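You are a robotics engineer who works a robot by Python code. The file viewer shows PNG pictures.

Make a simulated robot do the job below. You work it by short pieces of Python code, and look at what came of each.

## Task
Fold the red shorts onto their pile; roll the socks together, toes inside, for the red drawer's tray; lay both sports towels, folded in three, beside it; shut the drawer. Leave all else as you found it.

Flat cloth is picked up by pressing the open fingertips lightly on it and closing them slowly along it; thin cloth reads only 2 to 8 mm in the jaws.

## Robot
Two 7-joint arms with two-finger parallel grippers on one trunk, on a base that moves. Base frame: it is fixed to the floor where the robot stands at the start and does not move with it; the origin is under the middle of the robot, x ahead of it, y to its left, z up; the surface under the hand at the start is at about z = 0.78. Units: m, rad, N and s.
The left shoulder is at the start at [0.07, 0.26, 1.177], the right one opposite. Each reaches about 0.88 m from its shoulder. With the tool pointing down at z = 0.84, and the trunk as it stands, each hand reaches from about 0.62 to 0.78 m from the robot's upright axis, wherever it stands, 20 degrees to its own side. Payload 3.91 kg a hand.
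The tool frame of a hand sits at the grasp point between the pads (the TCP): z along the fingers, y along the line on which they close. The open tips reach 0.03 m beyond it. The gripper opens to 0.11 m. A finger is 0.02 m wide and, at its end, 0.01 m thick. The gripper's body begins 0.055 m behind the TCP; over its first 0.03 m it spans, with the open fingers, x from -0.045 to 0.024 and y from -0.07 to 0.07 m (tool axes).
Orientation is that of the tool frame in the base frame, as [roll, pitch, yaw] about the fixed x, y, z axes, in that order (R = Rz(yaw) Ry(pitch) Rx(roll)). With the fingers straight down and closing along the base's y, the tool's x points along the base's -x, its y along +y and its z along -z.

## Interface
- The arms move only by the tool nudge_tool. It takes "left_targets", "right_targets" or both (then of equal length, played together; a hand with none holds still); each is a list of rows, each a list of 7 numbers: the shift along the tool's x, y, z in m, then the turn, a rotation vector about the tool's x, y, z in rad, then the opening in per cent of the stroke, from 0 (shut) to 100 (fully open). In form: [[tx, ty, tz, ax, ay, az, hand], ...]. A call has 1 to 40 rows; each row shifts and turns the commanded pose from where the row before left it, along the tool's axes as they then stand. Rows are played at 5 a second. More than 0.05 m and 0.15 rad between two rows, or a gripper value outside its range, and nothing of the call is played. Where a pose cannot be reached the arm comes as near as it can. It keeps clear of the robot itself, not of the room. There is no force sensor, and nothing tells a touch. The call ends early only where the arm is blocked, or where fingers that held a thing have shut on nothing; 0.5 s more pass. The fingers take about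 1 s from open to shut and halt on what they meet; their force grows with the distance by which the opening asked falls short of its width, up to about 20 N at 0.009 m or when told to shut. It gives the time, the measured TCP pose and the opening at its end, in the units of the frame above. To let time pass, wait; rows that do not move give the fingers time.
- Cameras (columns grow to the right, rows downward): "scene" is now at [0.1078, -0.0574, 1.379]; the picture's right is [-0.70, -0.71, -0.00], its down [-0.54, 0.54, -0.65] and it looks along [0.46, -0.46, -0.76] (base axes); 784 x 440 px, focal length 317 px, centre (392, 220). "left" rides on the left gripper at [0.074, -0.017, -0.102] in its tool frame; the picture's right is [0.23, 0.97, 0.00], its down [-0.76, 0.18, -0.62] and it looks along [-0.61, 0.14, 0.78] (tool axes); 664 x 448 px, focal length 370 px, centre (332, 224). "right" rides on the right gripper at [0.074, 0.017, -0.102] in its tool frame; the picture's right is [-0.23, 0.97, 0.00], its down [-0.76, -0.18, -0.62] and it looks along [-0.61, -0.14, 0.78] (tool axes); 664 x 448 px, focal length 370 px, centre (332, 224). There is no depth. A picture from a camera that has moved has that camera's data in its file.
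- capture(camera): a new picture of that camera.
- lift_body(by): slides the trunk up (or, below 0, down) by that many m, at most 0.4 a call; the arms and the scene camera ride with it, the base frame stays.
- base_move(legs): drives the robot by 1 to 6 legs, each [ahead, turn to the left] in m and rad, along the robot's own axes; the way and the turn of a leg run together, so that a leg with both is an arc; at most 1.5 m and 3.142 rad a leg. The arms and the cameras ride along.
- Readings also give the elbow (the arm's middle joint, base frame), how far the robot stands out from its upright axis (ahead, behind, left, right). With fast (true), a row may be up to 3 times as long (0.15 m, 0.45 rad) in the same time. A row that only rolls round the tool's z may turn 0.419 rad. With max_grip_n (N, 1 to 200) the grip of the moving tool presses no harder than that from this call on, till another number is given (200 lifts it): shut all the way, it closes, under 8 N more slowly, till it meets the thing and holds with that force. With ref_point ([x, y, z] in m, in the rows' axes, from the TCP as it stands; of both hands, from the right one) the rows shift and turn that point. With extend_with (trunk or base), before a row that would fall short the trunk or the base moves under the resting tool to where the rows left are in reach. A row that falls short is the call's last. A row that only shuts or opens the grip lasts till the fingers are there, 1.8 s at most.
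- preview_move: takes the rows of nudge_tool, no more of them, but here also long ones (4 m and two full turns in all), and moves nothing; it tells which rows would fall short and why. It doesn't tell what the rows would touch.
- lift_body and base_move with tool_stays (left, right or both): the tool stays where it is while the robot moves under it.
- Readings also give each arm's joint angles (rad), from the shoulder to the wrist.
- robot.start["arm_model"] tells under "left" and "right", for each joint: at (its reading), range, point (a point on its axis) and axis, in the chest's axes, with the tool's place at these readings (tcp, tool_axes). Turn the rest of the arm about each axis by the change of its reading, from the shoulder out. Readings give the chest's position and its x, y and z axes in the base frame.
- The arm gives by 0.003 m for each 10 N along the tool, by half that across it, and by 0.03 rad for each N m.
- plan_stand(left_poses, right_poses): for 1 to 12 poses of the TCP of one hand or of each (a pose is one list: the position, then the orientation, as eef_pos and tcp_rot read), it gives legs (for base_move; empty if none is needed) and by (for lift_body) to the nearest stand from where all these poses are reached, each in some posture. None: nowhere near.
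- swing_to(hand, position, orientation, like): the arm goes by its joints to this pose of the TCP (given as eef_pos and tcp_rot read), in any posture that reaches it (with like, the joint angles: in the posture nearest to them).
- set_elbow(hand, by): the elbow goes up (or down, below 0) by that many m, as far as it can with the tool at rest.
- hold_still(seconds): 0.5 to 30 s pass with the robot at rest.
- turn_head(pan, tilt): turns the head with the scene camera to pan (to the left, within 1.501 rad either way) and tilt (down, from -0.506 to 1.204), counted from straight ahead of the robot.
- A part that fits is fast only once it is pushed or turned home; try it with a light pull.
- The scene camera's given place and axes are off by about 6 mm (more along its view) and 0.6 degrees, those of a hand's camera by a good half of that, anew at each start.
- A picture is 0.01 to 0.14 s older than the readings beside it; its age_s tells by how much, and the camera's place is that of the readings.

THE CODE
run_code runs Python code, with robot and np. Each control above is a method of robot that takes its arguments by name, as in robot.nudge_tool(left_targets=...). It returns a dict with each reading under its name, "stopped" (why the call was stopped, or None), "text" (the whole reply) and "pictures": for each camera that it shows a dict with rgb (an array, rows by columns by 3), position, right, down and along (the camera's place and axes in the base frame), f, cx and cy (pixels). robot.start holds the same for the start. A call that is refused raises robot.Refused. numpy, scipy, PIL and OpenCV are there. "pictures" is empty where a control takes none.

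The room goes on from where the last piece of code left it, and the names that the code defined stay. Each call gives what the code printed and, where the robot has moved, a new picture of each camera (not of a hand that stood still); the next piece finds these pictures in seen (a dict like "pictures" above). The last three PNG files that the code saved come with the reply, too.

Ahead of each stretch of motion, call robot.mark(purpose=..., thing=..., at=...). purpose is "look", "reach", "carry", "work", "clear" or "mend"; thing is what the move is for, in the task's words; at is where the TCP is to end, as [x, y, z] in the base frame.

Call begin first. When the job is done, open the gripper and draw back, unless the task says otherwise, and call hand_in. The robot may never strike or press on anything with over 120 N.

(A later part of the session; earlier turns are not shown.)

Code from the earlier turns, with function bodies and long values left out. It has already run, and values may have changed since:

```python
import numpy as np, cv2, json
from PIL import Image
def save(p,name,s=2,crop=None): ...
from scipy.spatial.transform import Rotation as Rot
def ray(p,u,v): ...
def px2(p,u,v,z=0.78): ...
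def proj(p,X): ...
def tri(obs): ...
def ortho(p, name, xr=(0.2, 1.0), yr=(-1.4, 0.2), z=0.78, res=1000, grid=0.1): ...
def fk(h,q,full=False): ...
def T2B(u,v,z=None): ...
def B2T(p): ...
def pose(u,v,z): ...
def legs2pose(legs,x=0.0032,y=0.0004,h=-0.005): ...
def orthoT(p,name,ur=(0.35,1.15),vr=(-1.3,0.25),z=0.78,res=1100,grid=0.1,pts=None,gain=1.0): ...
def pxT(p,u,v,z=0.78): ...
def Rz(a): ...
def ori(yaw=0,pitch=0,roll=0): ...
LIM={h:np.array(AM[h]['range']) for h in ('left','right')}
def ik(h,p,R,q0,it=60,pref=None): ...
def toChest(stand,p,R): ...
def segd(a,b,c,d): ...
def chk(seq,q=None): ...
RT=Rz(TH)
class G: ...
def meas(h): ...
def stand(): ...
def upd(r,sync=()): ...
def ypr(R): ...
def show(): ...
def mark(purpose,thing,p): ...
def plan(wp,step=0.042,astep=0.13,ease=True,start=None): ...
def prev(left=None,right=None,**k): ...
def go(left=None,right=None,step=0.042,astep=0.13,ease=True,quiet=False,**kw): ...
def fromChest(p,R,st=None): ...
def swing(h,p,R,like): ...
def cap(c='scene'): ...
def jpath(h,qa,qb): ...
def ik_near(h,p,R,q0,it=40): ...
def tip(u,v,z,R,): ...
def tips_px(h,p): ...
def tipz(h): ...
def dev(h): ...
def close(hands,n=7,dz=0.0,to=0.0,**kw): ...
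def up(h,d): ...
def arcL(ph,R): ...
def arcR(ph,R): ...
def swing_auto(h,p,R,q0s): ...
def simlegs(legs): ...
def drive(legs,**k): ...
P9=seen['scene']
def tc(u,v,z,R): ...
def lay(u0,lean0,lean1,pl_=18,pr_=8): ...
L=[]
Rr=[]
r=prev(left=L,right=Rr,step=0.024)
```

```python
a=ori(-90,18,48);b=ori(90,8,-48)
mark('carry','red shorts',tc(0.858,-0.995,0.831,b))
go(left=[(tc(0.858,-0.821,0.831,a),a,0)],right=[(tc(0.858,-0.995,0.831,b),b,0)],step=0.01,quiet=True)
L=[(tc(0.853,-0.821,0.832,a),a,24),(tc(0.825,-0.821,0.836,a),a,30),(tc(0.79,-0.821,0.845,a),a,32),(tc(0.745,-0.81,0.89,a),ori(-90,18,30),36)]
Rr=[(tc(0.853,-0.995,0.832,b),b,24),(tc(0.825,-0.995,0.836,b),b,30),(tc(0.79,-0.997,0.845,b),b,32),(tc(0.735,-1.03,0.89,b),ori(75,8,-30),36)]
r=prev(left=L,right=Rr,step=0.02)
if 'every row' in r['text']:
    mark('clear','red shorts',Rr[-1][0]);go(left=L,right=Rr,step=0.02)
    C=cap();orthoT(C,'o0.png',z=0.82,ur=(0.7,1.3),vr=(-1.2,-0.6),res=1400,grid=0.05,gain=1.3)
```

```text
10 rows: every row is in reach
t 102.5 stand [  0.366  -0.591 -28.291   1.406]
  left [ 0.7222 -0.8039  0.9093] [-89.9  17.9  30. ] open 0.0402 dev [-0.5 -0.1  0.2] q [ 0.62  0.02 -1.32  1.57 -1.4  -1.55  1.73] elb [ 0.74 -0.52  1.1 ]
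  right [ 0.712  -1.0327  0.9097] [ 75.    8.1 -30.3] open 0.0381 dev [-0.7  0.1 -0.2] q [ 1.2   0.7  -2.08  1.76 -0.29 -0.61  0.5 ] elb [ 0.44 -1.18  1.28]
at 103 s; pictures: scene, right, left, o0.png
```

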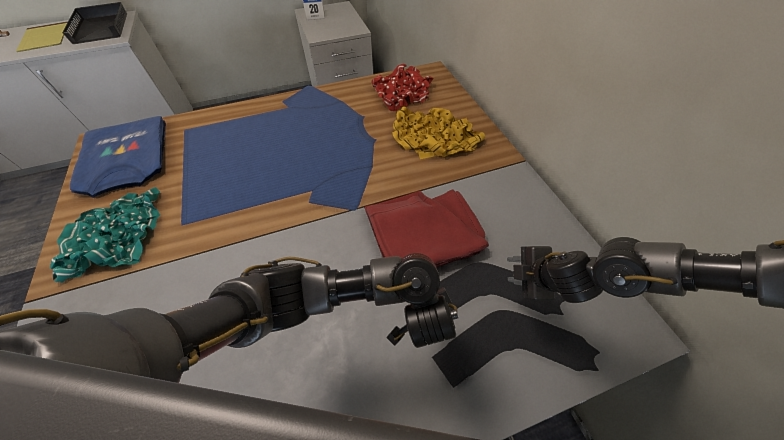

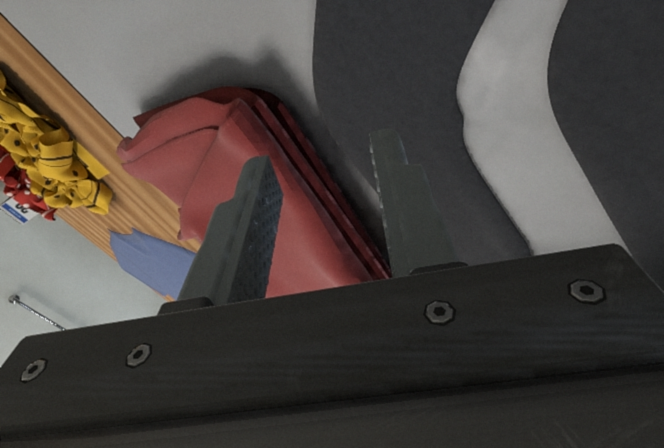

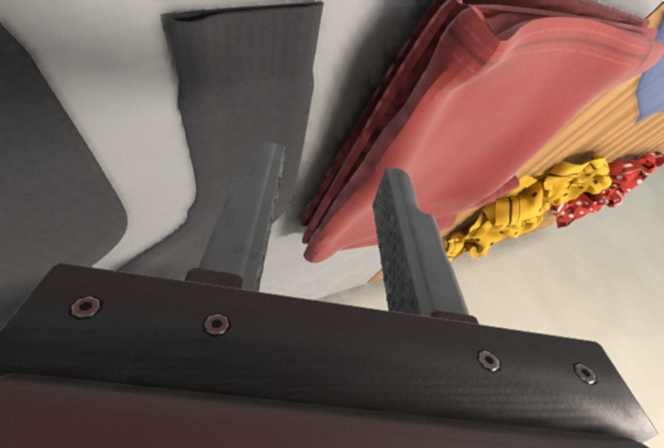

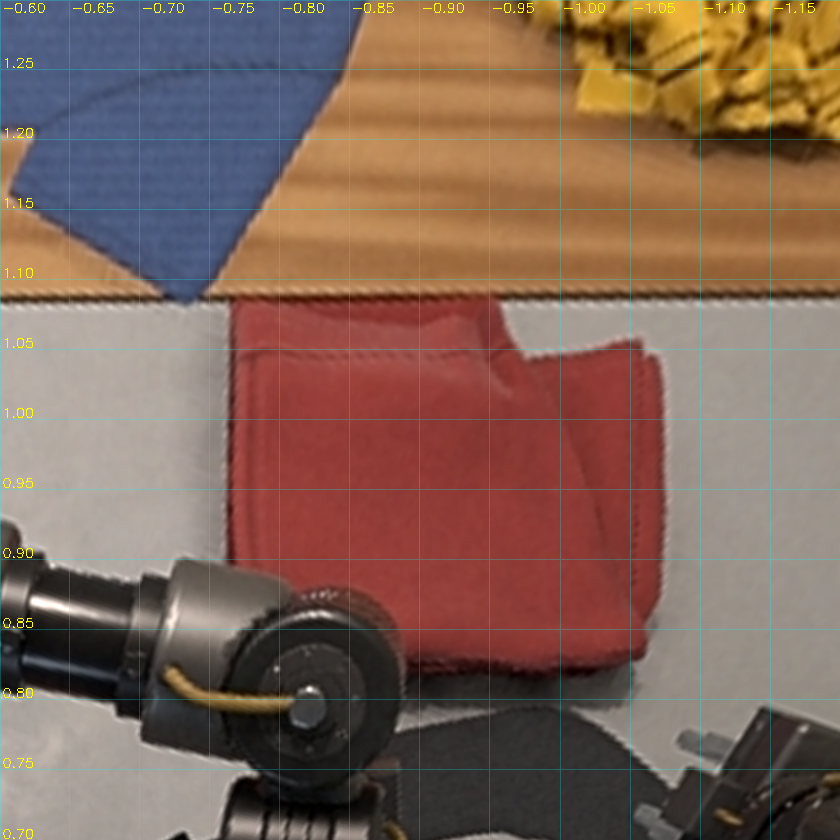

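```python
P10l=seen['left'];P10r=seen['right']
orthoT(P9,'o0.png',z=0.785,ur=(0.38,0.86),vr=(-1.25,-0.72),res=2200,grid=0.05,gain=1.8)
orthoT(P10l,'o1.png',z=0.785,ur=(0.5,0.86),vr=(-1.1,-0.72),res=2200,grid=0.05,gain=1.4)
```

```text
at 103 s; pictures: o0.png, o1.png
```

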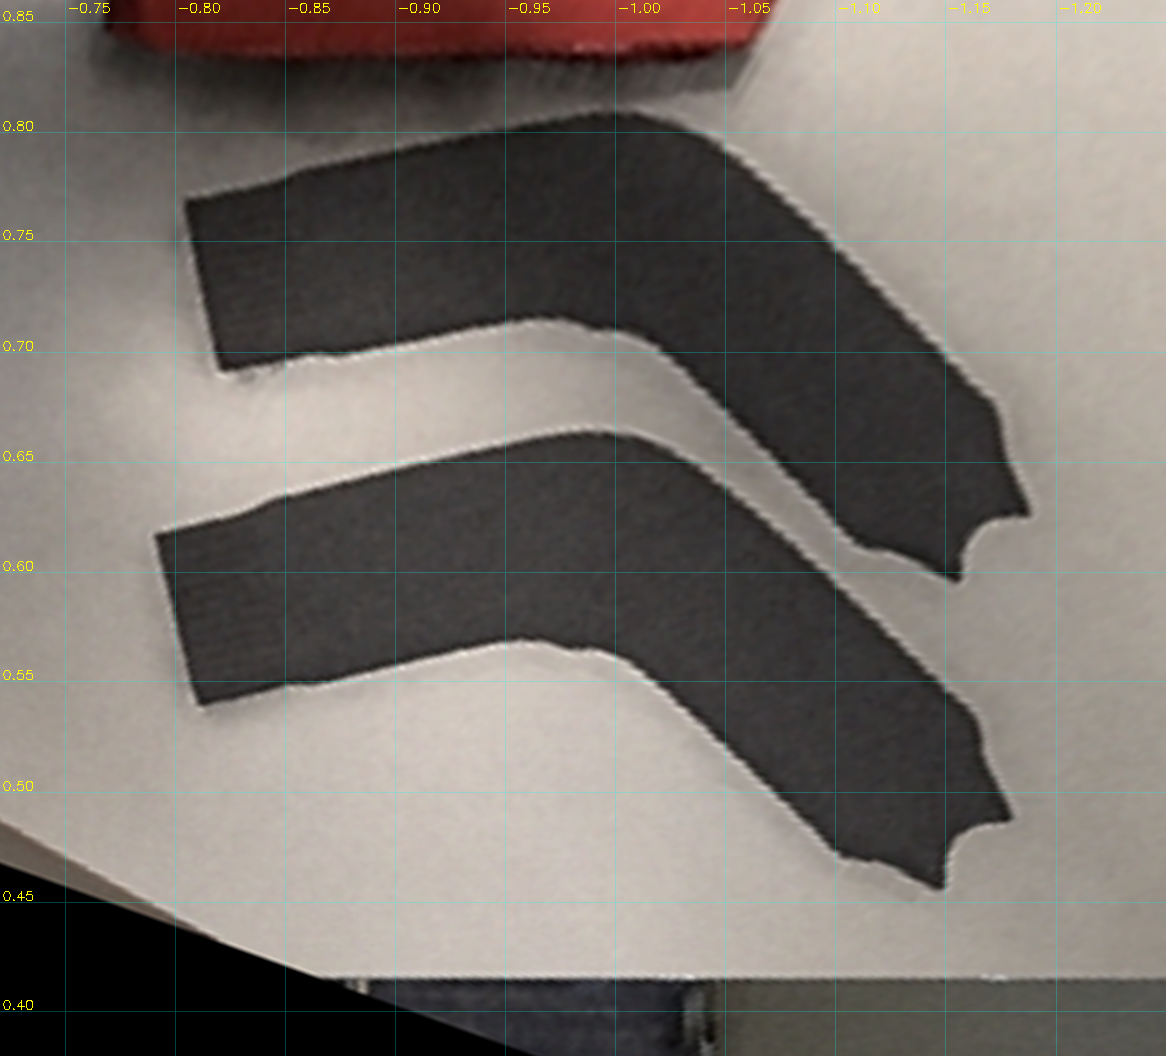

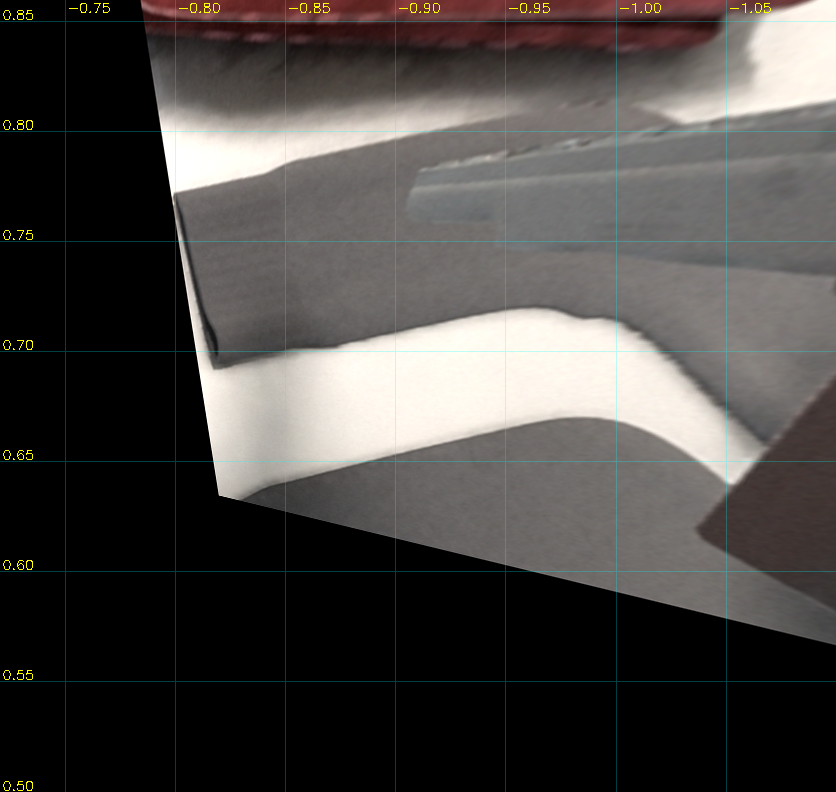

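```python
mark('reach','socks',[0.662,-1.119,0.83])
drive([[-0.05,-17]])
RL=ori(-78,20);RR=ori(45,15)
gl=np.array([0.743,-0.864]);gr=np.array([0.663,-1.118]);tl=np.array([0.593,-0.853]);tr=np.array([0.523,-1.109])
L=[(tip(*gl,0.84,RL),RL,42),(tip(*gl,0.80,RL),RL,42),(tip(*gl,0.782,RL),RL,42),(tip(*gl,0.815,RL),RL),(tip(*tl,0.815,RL),RL),(tip(*tl,0.79,RL),RL)]
Rr=[(tip(*gr,0.84,RR),RR,42),(tip(*gr,0.80,RR),RR,42),(tip(*gr,0.782,RR),RR,42),(tip(*gr,0.815,RR),RR),(tip(*tr,0.815,RR),RR),(tip(*tr,0.79,RR),RR)]
r=prev(left=L,right=Rr)
```

```text
-> 0.326 -0.561 -45.3
t 104.6 stand [  0.326  -0.56  -45.251   1.406]
  left [ 0.6028 -0.8689  0.9091] [-107.    17.9   30. ] open 0.0402 dev [0. 0. 0.] q [ 0.62  0.01 -1.33  1.57 -1.4  -1.55  1.73] elb [ 0.7  -0.61  1.1 ]
  right [ 0.5262 -1.0844  0.9092] [ 57.8   8.  -30. ] open 0.0381 dev [0. 0. 0.] q [ 1.2   0.7  -2.07  1.76 -0.3  -0.61  0.5 ] elb [ 0.23 -1.15  1.28]
15 rows: right hand would fall short: row 8 (row 8: joint 3 at its end (1 is at the shoulder); short by 0.02 m and 0.0 rad; another posture of the arm reaches the last pose; with extend_with the robot looks for a place from which the rows are in reach)
at 105 s; pictures: scene, right, left
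```

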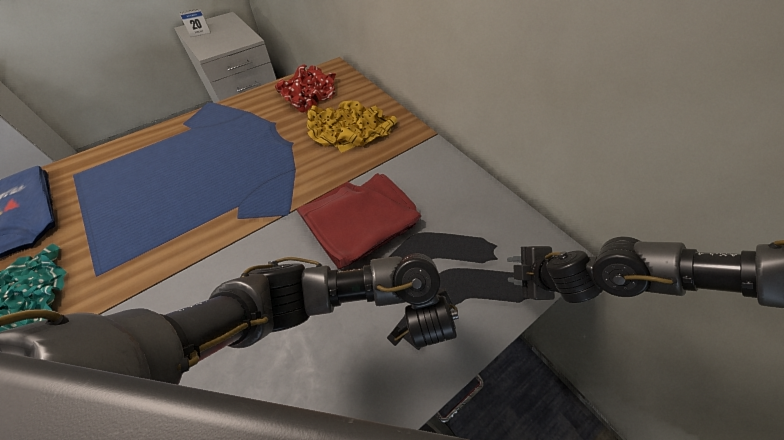

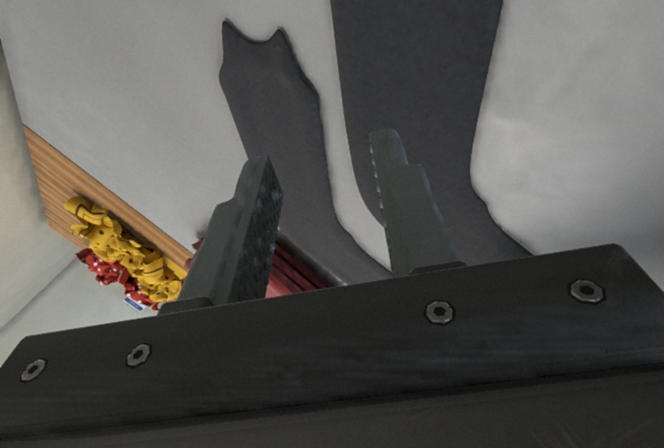

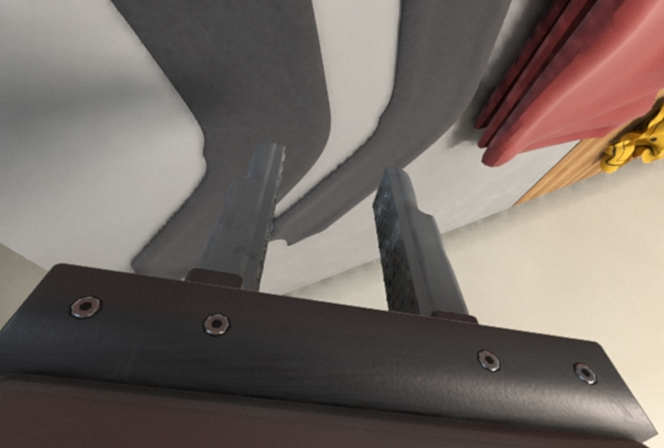

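```python
upd(robot.lift_body(by=-0.05),('left','right'))
L=[(tip(*gl,0.825,RL)+[-0.02,0,0],RL,42),(tip(*gl,0.797,RL),RL,42),(tip(*gl,0.782,RL),RL,42),(tip(*gl,0.815,RL),RL),(tip(*tl,0.815,RL),RL),(tip(*tl,0.79,RL),RL)]
Rr=[(tip(*gr,0.825,RR)+[-0.02,0,0],RR,42),(tip(*gr,0.797,RR),RR,42),(tip(*gr,0.782,RR),RR,42),(tip(*gr,0.815,RR),RR),(tip(*tr,0.815,RR),RR),(tip(*tr,0.79,RR),RR)]
r=prev(left=L,right=Rr)
if 'every row' in r['text']:
    go(left=L[:3],right=Rr[:3],step=[0.042,0.025,0.01]);print([np.round(tipz(h),4) for h in ('left','right')])
```

```text
15 rows: every row is in reach
t 108.4 stand [  0.326  -0.56  -45.251   1.355]
  left [ 0.7437 -0.8631  0.8138] [-78.1  20.1  -0. ] open 0.0447 dev [0.9 0.1 0.2] q [ 0.63  0.31 -1.05  1.41 -0.95 -0.9   1.39] elb [ 0.79 -0.53  1.07]
  right [ 0.665  -1.1163  0.814 ] [45.1 15.   0.1] open 0.0459 dev [0.7 0.3 0.4] q [ 1.15 -0.04 -2.25  0.3  -0.73  0.63  0.72] elb [ 0.45 -1.    1.18]
[array([0.7822, 0.7822]), array([0.7824, 0.7825])]
at 108 s; pictures: scene, right, left
```

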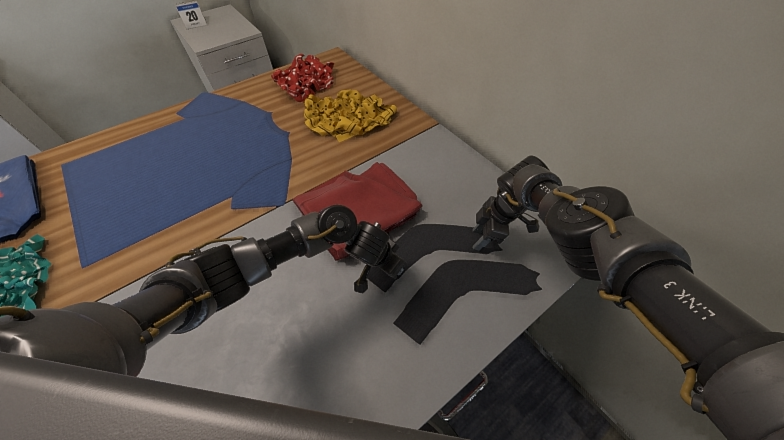

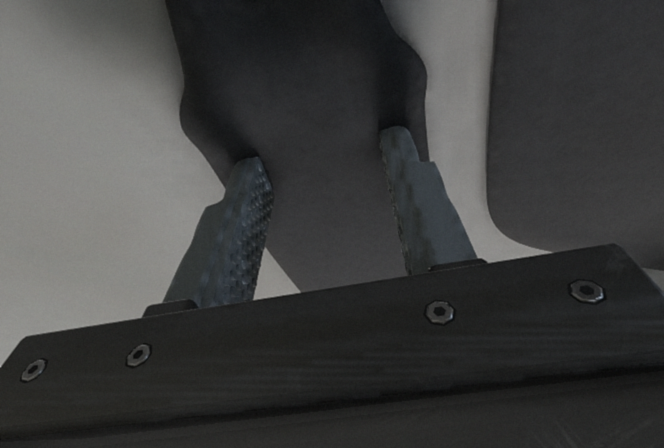

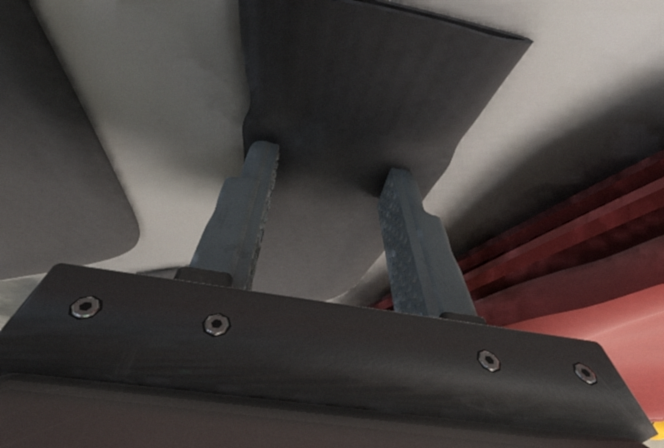

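```python
mark('carry','socks',tip(*tr,0.79,RR))
go(left=[(up('left',[0,0,-0.0015]),)],right=[(up('right',[0,0,-0.0015]),)],quiet=True)
close(['left','right'],n=4,max_grip_n=12)
if min(G.st['left_opening'],G.st['right_opening'])>0.002:
    L=[(tip(*(gl+[-0.008,0]),0.812,RL),RL),(tip(*((gl+tl)/2),0.822,RL),RL),(tip(*(tl+[0.008,0]),0.812,RL),RL),(tip(*tl,0.793,RL),RL)]
    Rr=[(tip(*(gr+[-0.008,0]),0.812,RR),RR),(tip(*((gr+tr)/2),0.822,RR),RR),(tip(*(tr+[0.008,0]),0.812,RR),RR),(tip(*tr,0.793,RR),RR)]
    go(left=L,right=Rr,step=0.022)
    C=cap();orthoT(C,'o0.png',z=0.787,ur=(0.38,0.86),vr=(-1.25,-0.72),res=2000,grid=0.05,gain=1.8)
```

```text
closed [('left', 0.0036, array([ 0.6, -0.2,  1.7])), ('right', 0.0039, array([0.9, 0.5, 1.8]))]
t 119.4 stand [  0.326  -0.56  -45.251   1.356]
  left [ 0.5936 -0.852   0.8241] [-78.2  19.8  -0.1] open 0.0036 dev [ 0.7  0.1 -0.5] q [ 0.52  0.15 -1.16  1.6  -1.08 -1.18  1.71] elb [ 0.72 -0.55  1.03]
  right [ 0.5244 -1.1069  0.824 ] [44.7 15.   0. ] open 0.0039 dev [ 0.   0.7 -0.6] q [ 1.15  0.55 -1.82  1.26 -0.84  0.    0.68] elb [ 0.28 -1.13  1.21]
at 119 s; pictures: scene, right, left, o0.png
```

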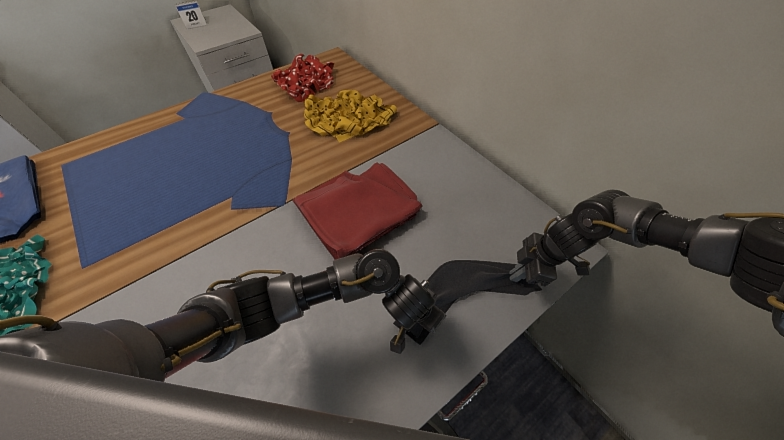

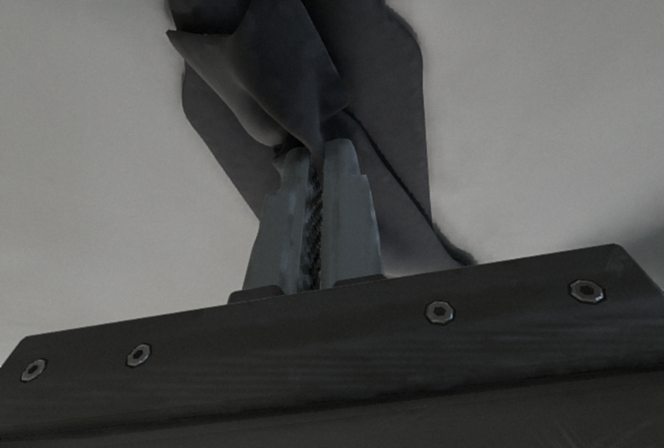

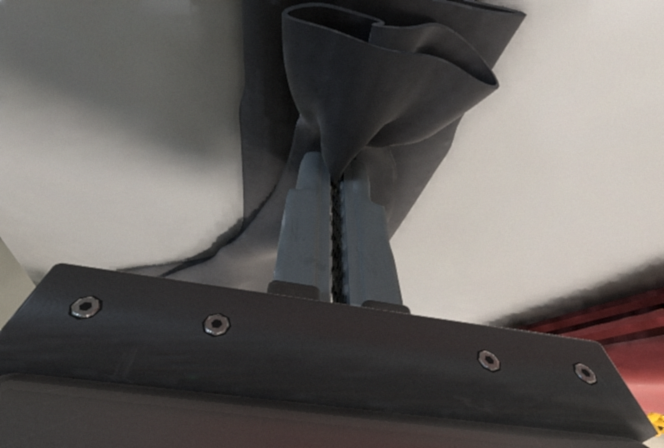

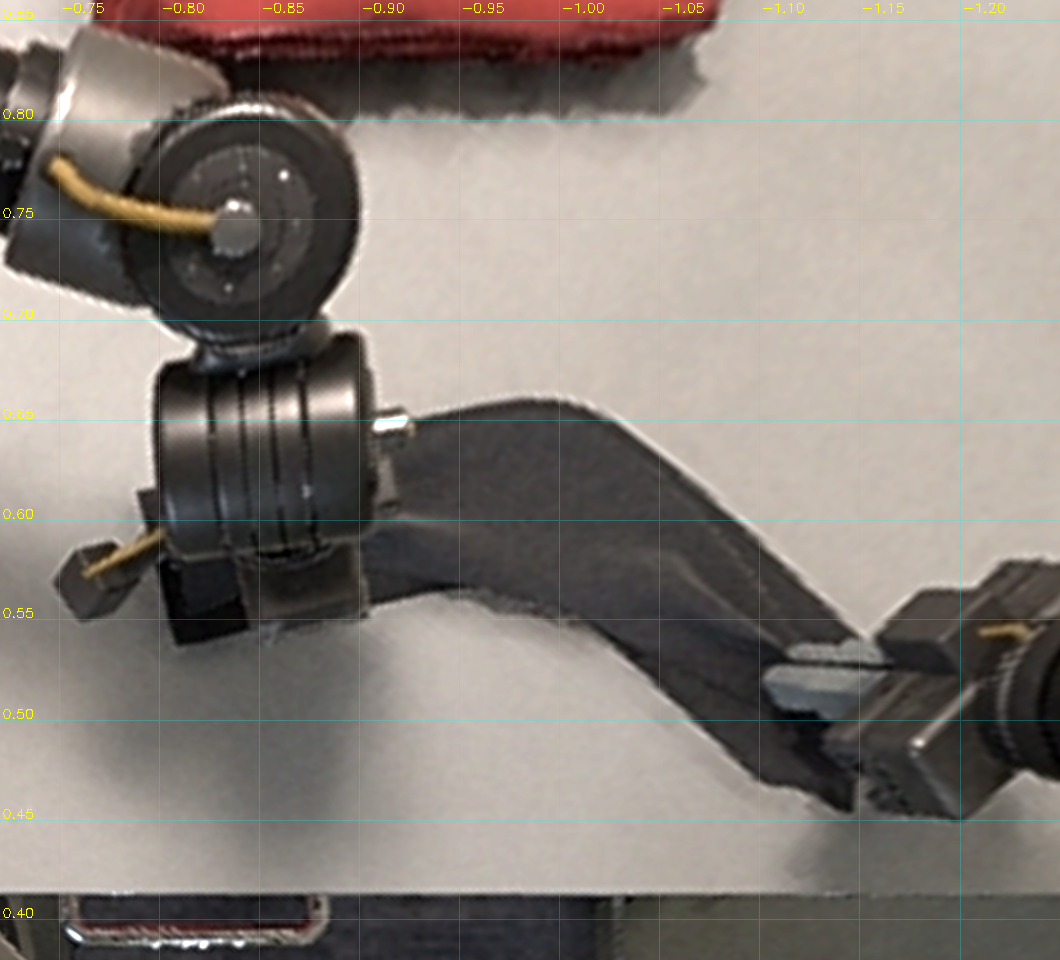

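```python
RC=ori(-168,35)
L=[(tip(*tl,0.788,RL),RL,20),(tip(*tl,0.788,RL),RL,48),(tip(*tl,0.83,RL),RL,50),(tip(0.60,-0.82,0.85,RC),RC,50)]
RR2=ori(45,35)
Rr=[(tip(*tr,0.788,RR),RR,20),(tip(*tr,0.788,RR),RR,48),(tip(*tr,0.83,RR),RR,50),(tip(0.47,-1.13,0.90,RR2),RR2,60)]
r=prev(left=L,right=Rr,step=0.03)
if 'every row' in r['text']:
    mark('clear','socks',L[-1][0]);go(left=L,right=Rr,step=0.03)
    C=cap();orthoT(C,'o0.png',z=0.787,ur=(0.38,0.76),vr=(-1.25,-0.72),res=2000,grid=0.05,gain=1.8)
    orthoT(cap('left'),'o1.png',z=0.787,ur=(0.45,0.72),vr=(-1.0,-0.7),res=2500,grid=0.05,gain=1.4)
```

```text
18 rows: every row is in reach
t 123.8 stand [  0.326  -0.56  -45.251   1.355]
  left [ 0.6093 -0.8179  0.8794] [-168.2   35.2    0. ] open 0.0549 dev [ 0.5  0.3 -0.9] q [ 0.83  0.32 -1.28  1.53 -1.26 -0.14  0.4 ] elb [ 0.82 -0.56  1.11]
  right [ 0.464  -1.1363  0.9301] [45.  35.   0.2] open 0.0663 dev [ 0.3  0.1 -0.2] q [ 1.22  0.9  -1.72  1.48 -0.8   0.35  0.57] elb [ 0.16 -1.16  1.26]
at 124 s; pictures: scene, right, left, o0.png, o1.png
```

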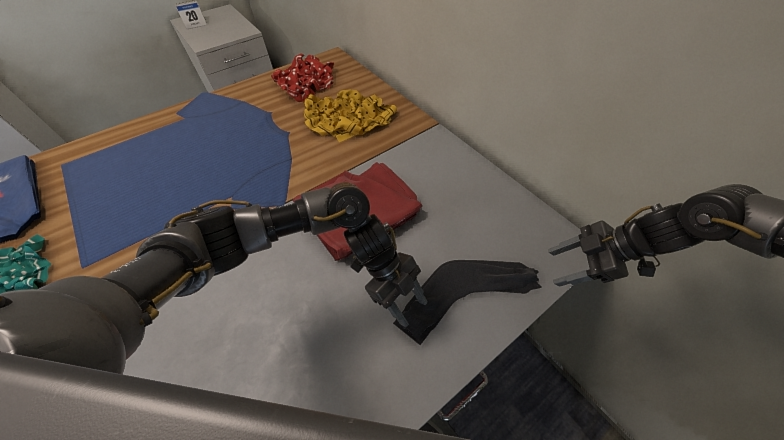

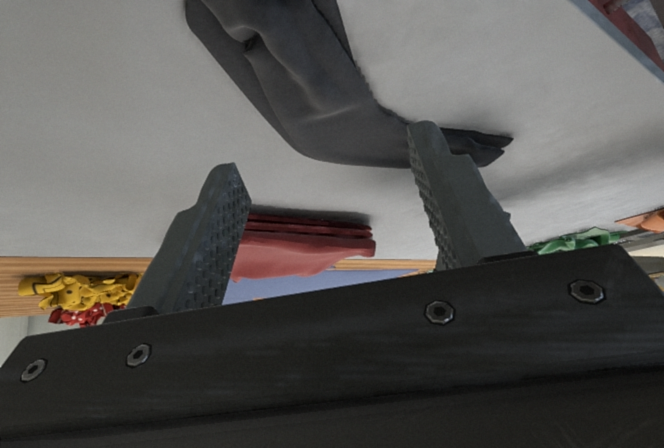

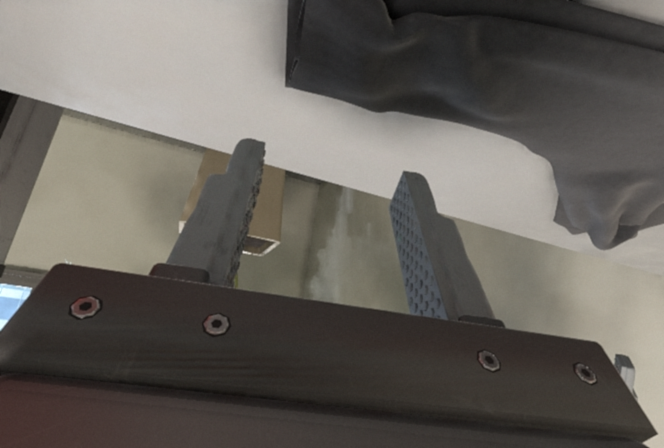

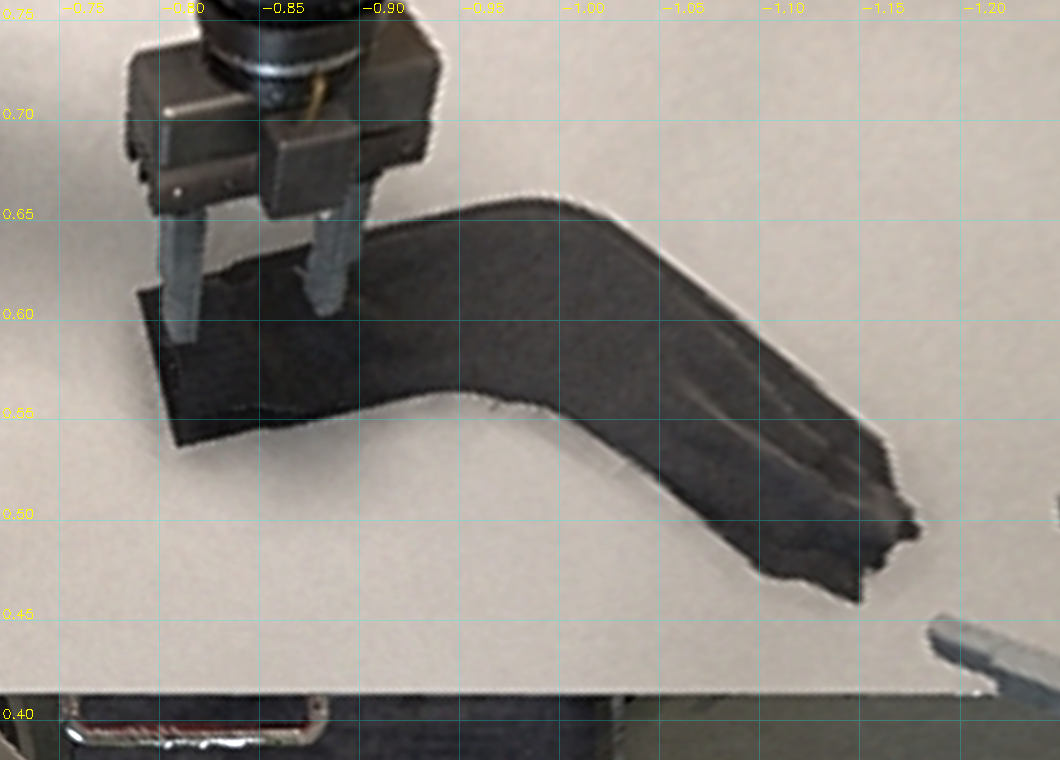

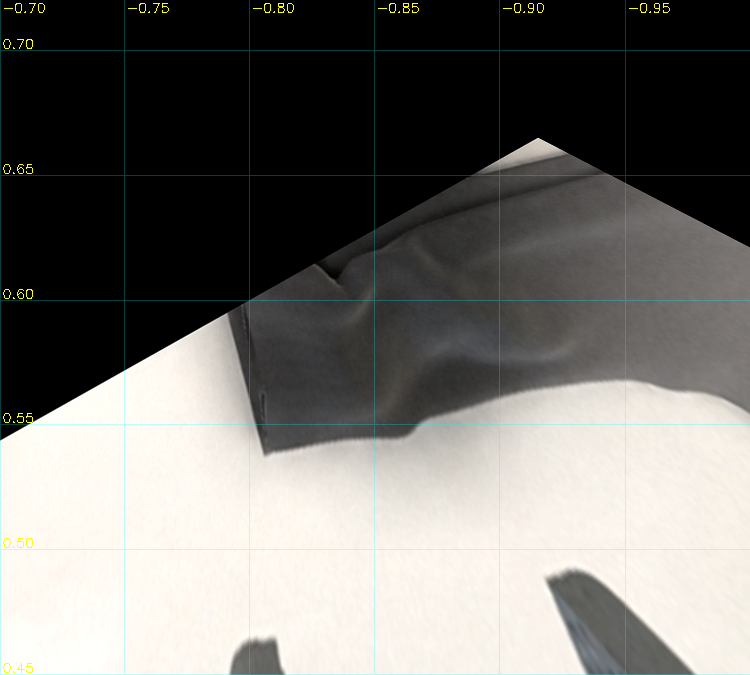

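```python
def Ry(a): return Rot.from_euler('y',np.radians(a)).as_matrix()
RA0=ori(90,90);RB0=ori(-90,90)
for h in LIM: LIM[h][5]=[-1.5,1.5]
def scan(h,p,R0,psis,q0):
    q=np.array(q0,float)
    for ps in psis:
        q,e=ik_near(h,np.array(p),Ry(ps)@R0,q,it=25);print(ps,round(e,3),q.round(2),fk(h,q,True)[2][3].round(2))
print('A');scan('right',[0.5,0.0,-0.40],RA0,[0,-45,-90,-135,-180,-210],G.st['right_joint angles'])
scan('right',[0.5,0.0,-0.40],RA0,[45,90,135,180,210],G.st['right_joint angles'])
print('B');scan('left',[0.5,0.03,-0.05],RB0,[0,-45,-90,-135,-180],G.st['left_joint angles'])
scan('left',[0.5,0.03,-0.22],RB0,[0,45,90,135,180,225,270],G.st['left_joint angles'])
```

```text
A
0 0.0 [ 0.77  0.44 -1.42  1.27 -0.18  0.74  0.71] [ 0.32 -0.39 -0.25]
-45 0.0 [ 0.84  0.45 -1.61  1.27  0.05  0.75  0.07] [ 0.33 -0.4  -0.24]
-90 0.0 [ 0.91  0.44 -1.8   1.26  0.28  0.73 -0.57] [ 0.35 -0.39 -0.22]
-135 0.0 [ 0.97  0.41 -1.98  1.24  0.51  0.71 -1.21] [ 0.36 -0.38 -0.21]
-180 0.0 [ 1.03  0.36 -2.17  1.2   0.73  0.66 -1.85] [ 0.37 -0.37 -0.2 ]
-210 0.0 [ 1.06  0.32 -2.29  1.16  0.87  0.61 -2.28] [ 0.38 -0.36 -0.2 ]
45 0.0 [ 0.7   0.42 -1.23  1.25 -0.42  0.72  1.34] [ 0.31 -0.39 -0.27]
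90 0.0 [ 0.64  0.38 -1.04  1.21 -0.64  0.68  1.98] [ 0.3  -0.38 -0.28]
135 0.0 [ 0.59  0.33 -0.86  1.17 -0.86  0.62  2.62] [ 0.29 -0.36 -0.29]
180 0.017 [ 0.51  0.09 -0.22  0.92 -1.42  0.21  2.95] [ 0.28 -0.29 -0.32]
210 0.147 [ 0.56 -0.11  0.58  0.64 -1.42 -0.6   2.95] [ 0.29 -0.24 -0.31]
B
0 0.0 [ 0.89  0.47 -0.51  1.94 -0.94  0.27  1.22] [ 0.35  0.42 -0.2 ]
-45 0.0 [ 0.92  0.51 -0.58  1.94 -0.86  0.28  0.45] [ 0.35  0.43 -0.19]
-90 0.0 [ 0.95  0.55 -0.66  1.95 -0.78  0.3  -0.31] [ 0.35  0.44 -0.17]
-135 0.0 [ 0.98  0.59 -0.73  1.95 -0.71  0.31 -1.08] [ 0.35  0.45 -0.16]
-180 0.0 [ 1.02  0.62 -0.81  1.96 -0.63  0.32 -1.85] [ 0.35  0.46 -0.15]
0 0.0 [ 0.63  0.48 -0.64  1.73 -0.87  0.38  0.77] [ 0.29  0.42 -0.26]
45 0.0 [ 0.6   0.43 -0.54  1.72 -0.98  0.35  1.52] [ 0.29  0.4  -0.28]
90 0.0 [ 0.57  0.37 -0.43  1.7  -1.1   0.31  2.26] [ 0.29  0.39 -0.29]
135 0.008 [ 0.53  0.25 -0.23  1.67 -1.32  0.22  2.95] [ 0.28  0.35 -0.3 ]
180 0.218 [ 0.52  0.08  0.04  1.67 -1.42  0.01  2.95] [ 0.29  0.29 -0.31]
225 0.462 [ 0.6   0.06  0.09  1.78 -1.42 -0.21  2.95] [ 0.31  0.29 -0.29]
270 0.765 [ 0.86  0.18 -0.12  1.92 -1.42 -0.4   2.95] [ 0.37  0.32 -0.22]
at 124 s; pictures: none, as the robot has not moved
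```

```python
c=(0.582,-0.832)
mark('reach','socks',tip(*c,0.782,RC))
go(left=[(tip(*c,0.803,RC),RC,38),(tip(*c,0.782,RC),RC,38)],step=[0.03,0.01],quiet=True);print(dev('left'),tipz('left'))
if dev('left')[2]<1.0: go(left=[(up('left',[0,0,-0.0012]),)],quiet=True);print(dev('left'))
mark('carry','socks',up('left',[0.01,-0.02,0.09]))
close(['left'],n=4,max_grip_n=20)
go(left=[(up('left',[0.01,-0.02,0.09]),)],step=0.025)
```

```text
[0.8 0.1 1.7] [np.float64(0.7836477689536637), np.float64(0.7837887185096836)]
closed [('left', 0.0075, array([ 0.7, -0.5,  2. ]))]
t 133.3 stand [  0.326  -0.56  -45.251   1.356]
  left [ 0.6009 -0.8497  0.9018] [-168.1   34.8    0.2] open 0.0069 dev [ 0.1  0.4 -0.5] q [ 0.93  0.26 -1.34  1.5  -1.23 -0.09  0.48] elb [ 0.82 -0.6   1.14]
  right [ 0.4641 -1.1362  0.9299] [45.  35.   0.3] open 0.0663 dev [ 0.5  0.2 -0.4] q [ 1.22  0.9  -1.72  1.48 -0.8   0.35  0.57] elb [ 0.16 -1.16  1.26]
at 133 s; pictures: scene, left
```

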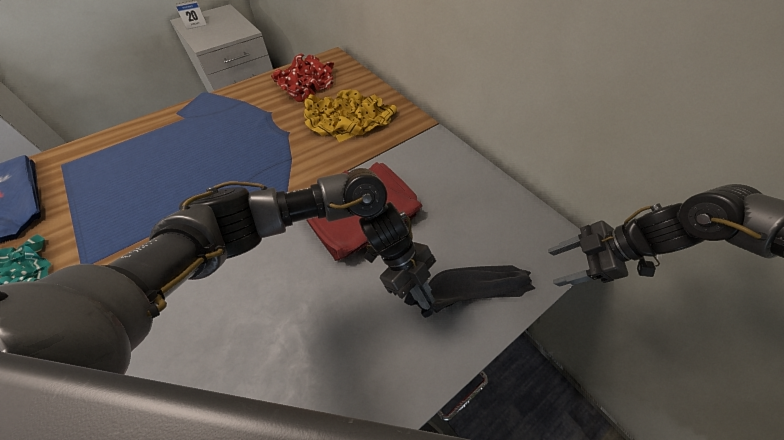

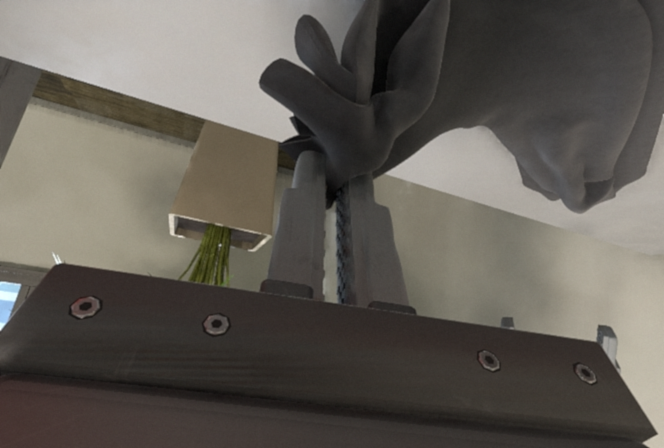

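```python
SW=stand()
def C2T(p,R): return fromChest(p,R,SW)
def wpC(tipp,R,o=None):
    p,Rt=C2T(np.array(tipp,float)-R[:,2]*0.03,R);return (p,Rt,o)
RBh=ori(-90,72)
L=[wpC([0.47,-0.03,-0.35],ori(-110,45)),wpC([0.52,-0.03,-0.2],ori(-98,60)),wpC([0.53,-0.01,-0.11],ori(-90,68)),wpC([0.53,0.0,-0.065],RBh)]
Rr=[wpC([0.51,-0.29,-0.41],Ry(-40)@ori(90,70),60),wpC([0.52,-0.25,-0.395],Ry(-95)@ori(90,85),60),wpC([0.53,-0.21,-0.39],Ry(-148)@RA0,60),wpC([0.53,-0.18,-0.39],Ry(-200)@RA0,60)]
r=prev(left=L,right=Rr,astep=0.14)
if 'every row' in r['text']:
    mark('carry','socks',L[-1][0]);go(left=L,right=Rr,astep=0.14)
```

```text
28 rows: every row is in reach
t 139.9 stand [  0.326  -0.56  -45.251   1.356]
  left [ 0.7197 -0.9167  1.299 ] [-135.7   72.     0.6] open 0.0069 dev [-0.  -0.  -0.8] q [ 1.17  0.5  -0.7   1.81 -1.1   0.25  1.26] elb [ 0.9  -0.54  1.24]
  right [ 0.5509 -1.0842  0.9654] [-45.2 -69.9  90.1] open 0.0663 dev [ 0.6  0.4 -0.1] q [ 0.92  0.59 -2.03  0.85  1.08  1.15 -1.8 ] elb [ 0.23 -1.1   1.15]
at 140 s; pictures: scene, right, left
```

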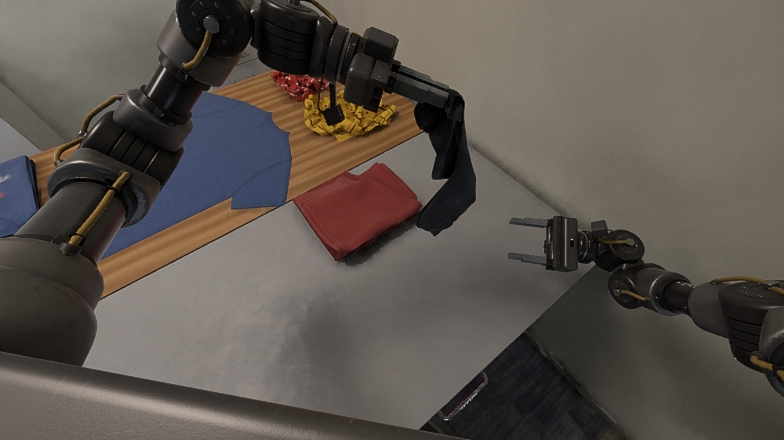

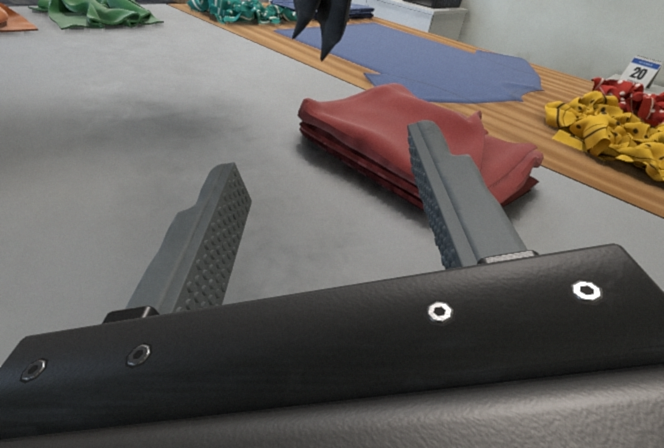

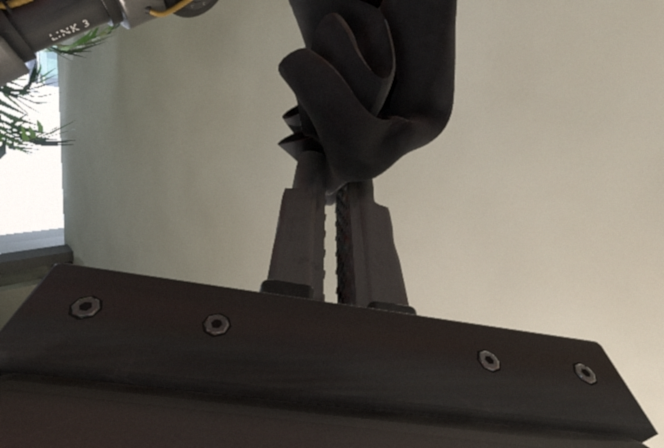

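```python
Pa=seen['scene'];Pr=seen['right']
def bright(p,g=2.0,gam=0.7): return np.clip(255*(p['rgb']/255.*g)**gam,0,255).astype(np.uint8)
save(bright(Pa),'a.png',6,crop=(370,70,540,250))
save(bright(Pr,1.5),'b.png',6,crop=(260,0,400,80))
def T2C(p): return toChest(SW,p,np.eye(3))[0]
for a,b in [((435,236),(323,59)),((417,224),(323,59)),((435,236),(300,38)),((417,224),(300,38))]:
    X,e=tri([(Pa,*a),(Pr,*b)]);print(T2C(B2T(X)).round(3),e)
```

```text
[ 0.518 -0.027 -0.391] [array([-0.1, -2.3]), array([-6.2,  3.5])]
[ 0.529  0.013 -0.393] [array([0.1, 3.8]), array([ 9.1, -5.6])]
[ 0.504 -0.027 -0.377] [array([-0. , -0.5]), array([-1.3,  0.7])]
[ 0.513  0.012 -0.377] [array([0.3, 5.9]), array([13.8, -8.9])]
at 140 s; pictures: a.png, b.png
```

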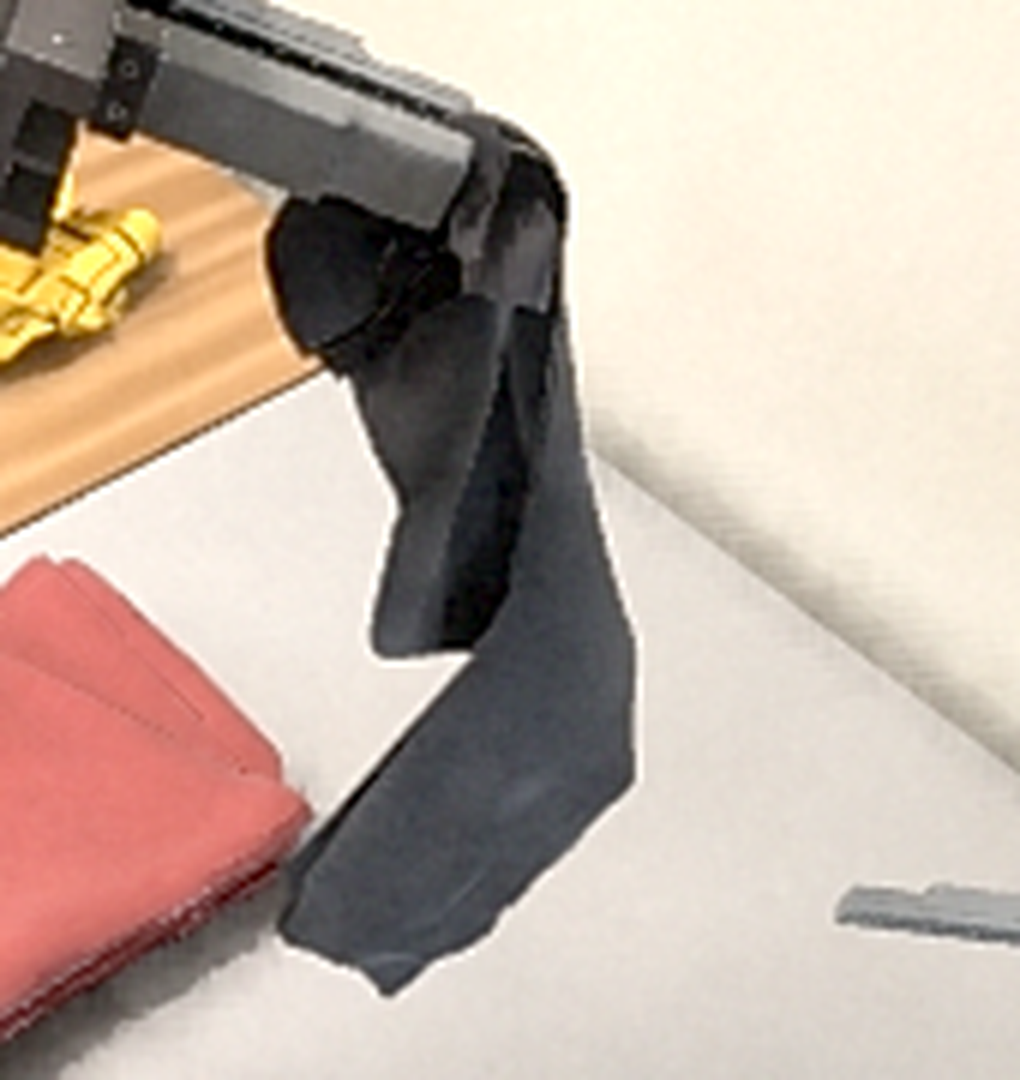

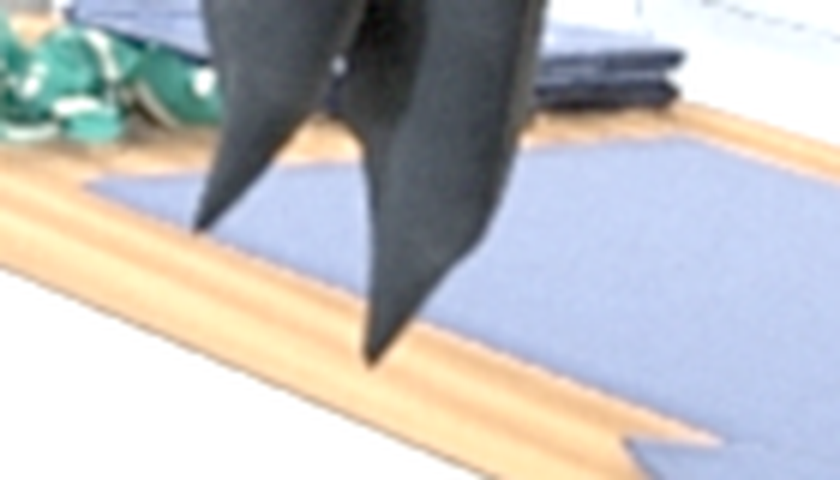

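```python
def orthoV(p,name,x=0.52,yr=(-0.2,0.2),zr=(-0.45,0.0),res=2000,grid=0.05,g=2.0):
    H=int((zr[1]-zr[0])*res);W=int((yr[1]-yr[0])*res)
    Z,Y=np.meshgrid(zr[1]-(np.arange(H)+.5)/res,yr[1]-(np.arange(W)+.5)/res,indexing='ij')
    Pc=np.stack([np.full_like(Y,x),Y,Z],-1);Pt=Pc@Rz(np.radians(SW[2])).T+[SW[0],SW[1],SW[3]];Pb=Pt@RT.T
    uv,a=proj(p,Pb);im=np.ascontiguousarray(cv2.remap(bright(p,g),(uv[...,0]-.5).astype(np.float32),(uv[...,1]-.5).astype(np.float32),cv2.INTER_CUBIC))
    for z in np.arange(np.ceil(zr[0]/grid)*grid,zr[1],grid):
        r_=int((zr[1]-z)*res);cv2.line(im,(0,r_),(W,r_),(0,200,200),1);cv2.putText(im,f'{z:.2f}',(2,r_-2),0,.45,(0,0,255),1)
    for y in np.arange(np.ceil(yr[0]/grid)*grid,yr[1],grid):
        c_=int((yr[1]-y)*res);cv2.line(im,(c_,0),(c_,H),(0,200,200),1);cv2.putText(im,f'{y:.2f}',(c_+2,12),0,.45,(0,0,255),1)
    Image.fromarray(im).save(name)
orthoV(Pa,'a.png',x=0.52)
save(bright(seen['left'],2.0),'b.png',2.5,crop=(200,0,560,260))
```

```text
at 140 s; pictures: a.png, b.png
```

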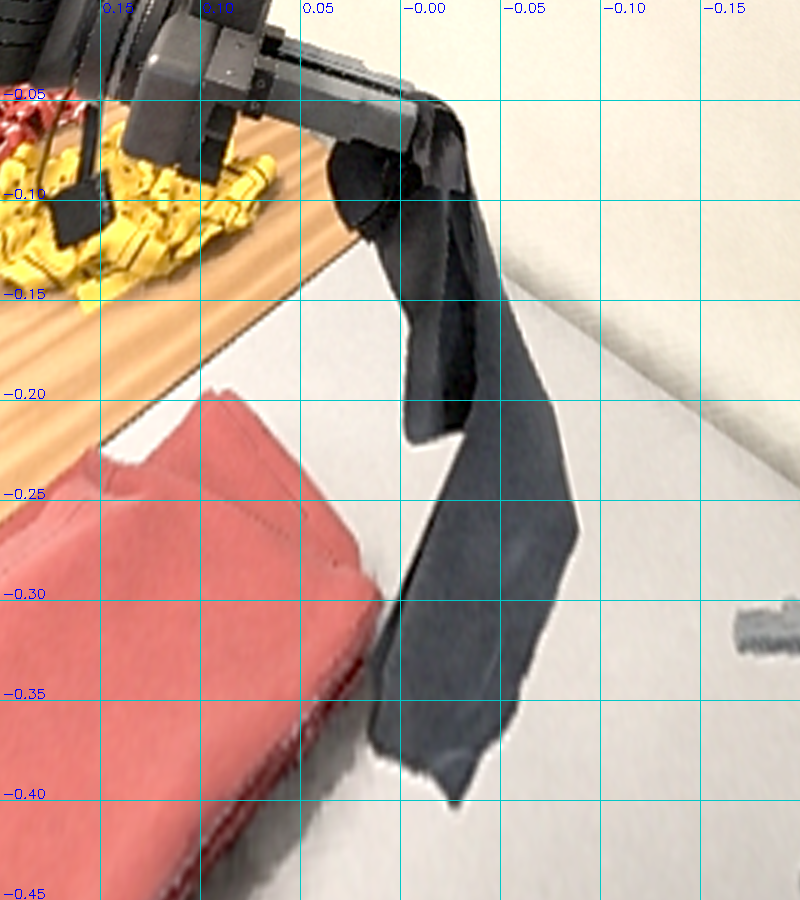

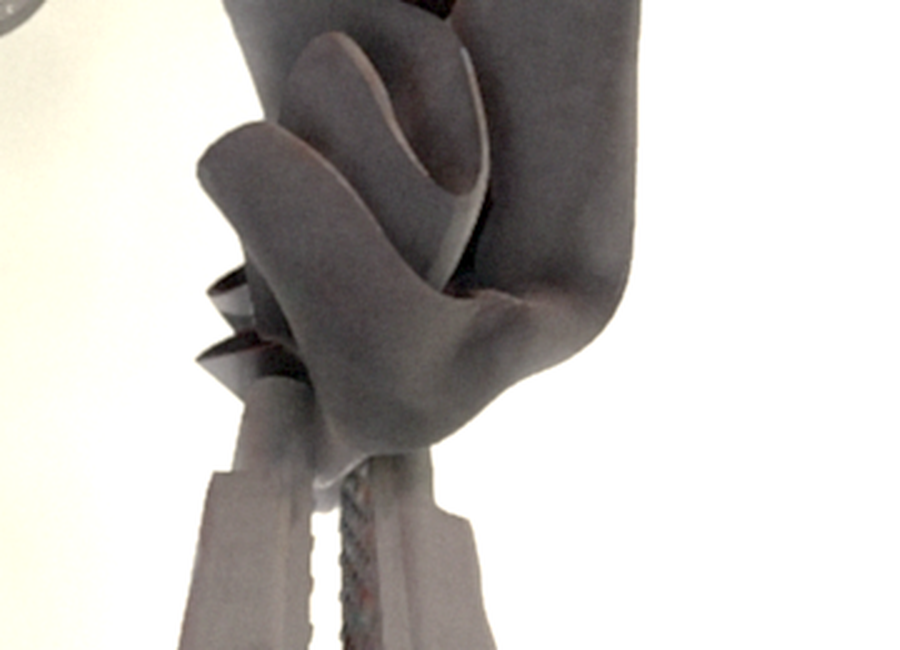

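```python
RAg=Ry(-200)@RA0
Rr=[wpC([0.518,-0.09,-0.356],RAg,62),wpC([0.517,0.012,-0.353],RAg,62)]
r=prev(right=Rr,step=0.03)
if 'every row' in r['text']:
    mark('reach','socks',Rr[-1][0]);go(right=Rr,step=0.03)
    Pa=cap();orthoV(Pa,'a.png',x=0.52);save(bright(cap('right'),1.5),'b.png',1.8)
```

```text
8 rows: every row is in reach
t 143.1 stand [  0.326  -0.56  -45.251   1.356]
  left [ 0.7195 -0.9169  1.2989] [-135.7   72.     0.6] open 0.0069 dev [-0.2 -0.3 -0.9] q [ 1.17  0.5  -0.7   1.81 -1.1   0.25  1.26] elb [ 0.9  -0.54  1.24]
  right [ 0.678  -0.9395  1.0022] [-44.7 -70.1  90.7] open 0.0693 dev [ 0.5  0.7 -0.3] q [ 1.13  0.43 -2.17  1.31  0.7   0.64 -2.17] elb [ 0.32 -1.11  1.19]
at 144 s; pictures: scene, right, a.png, b.png
```

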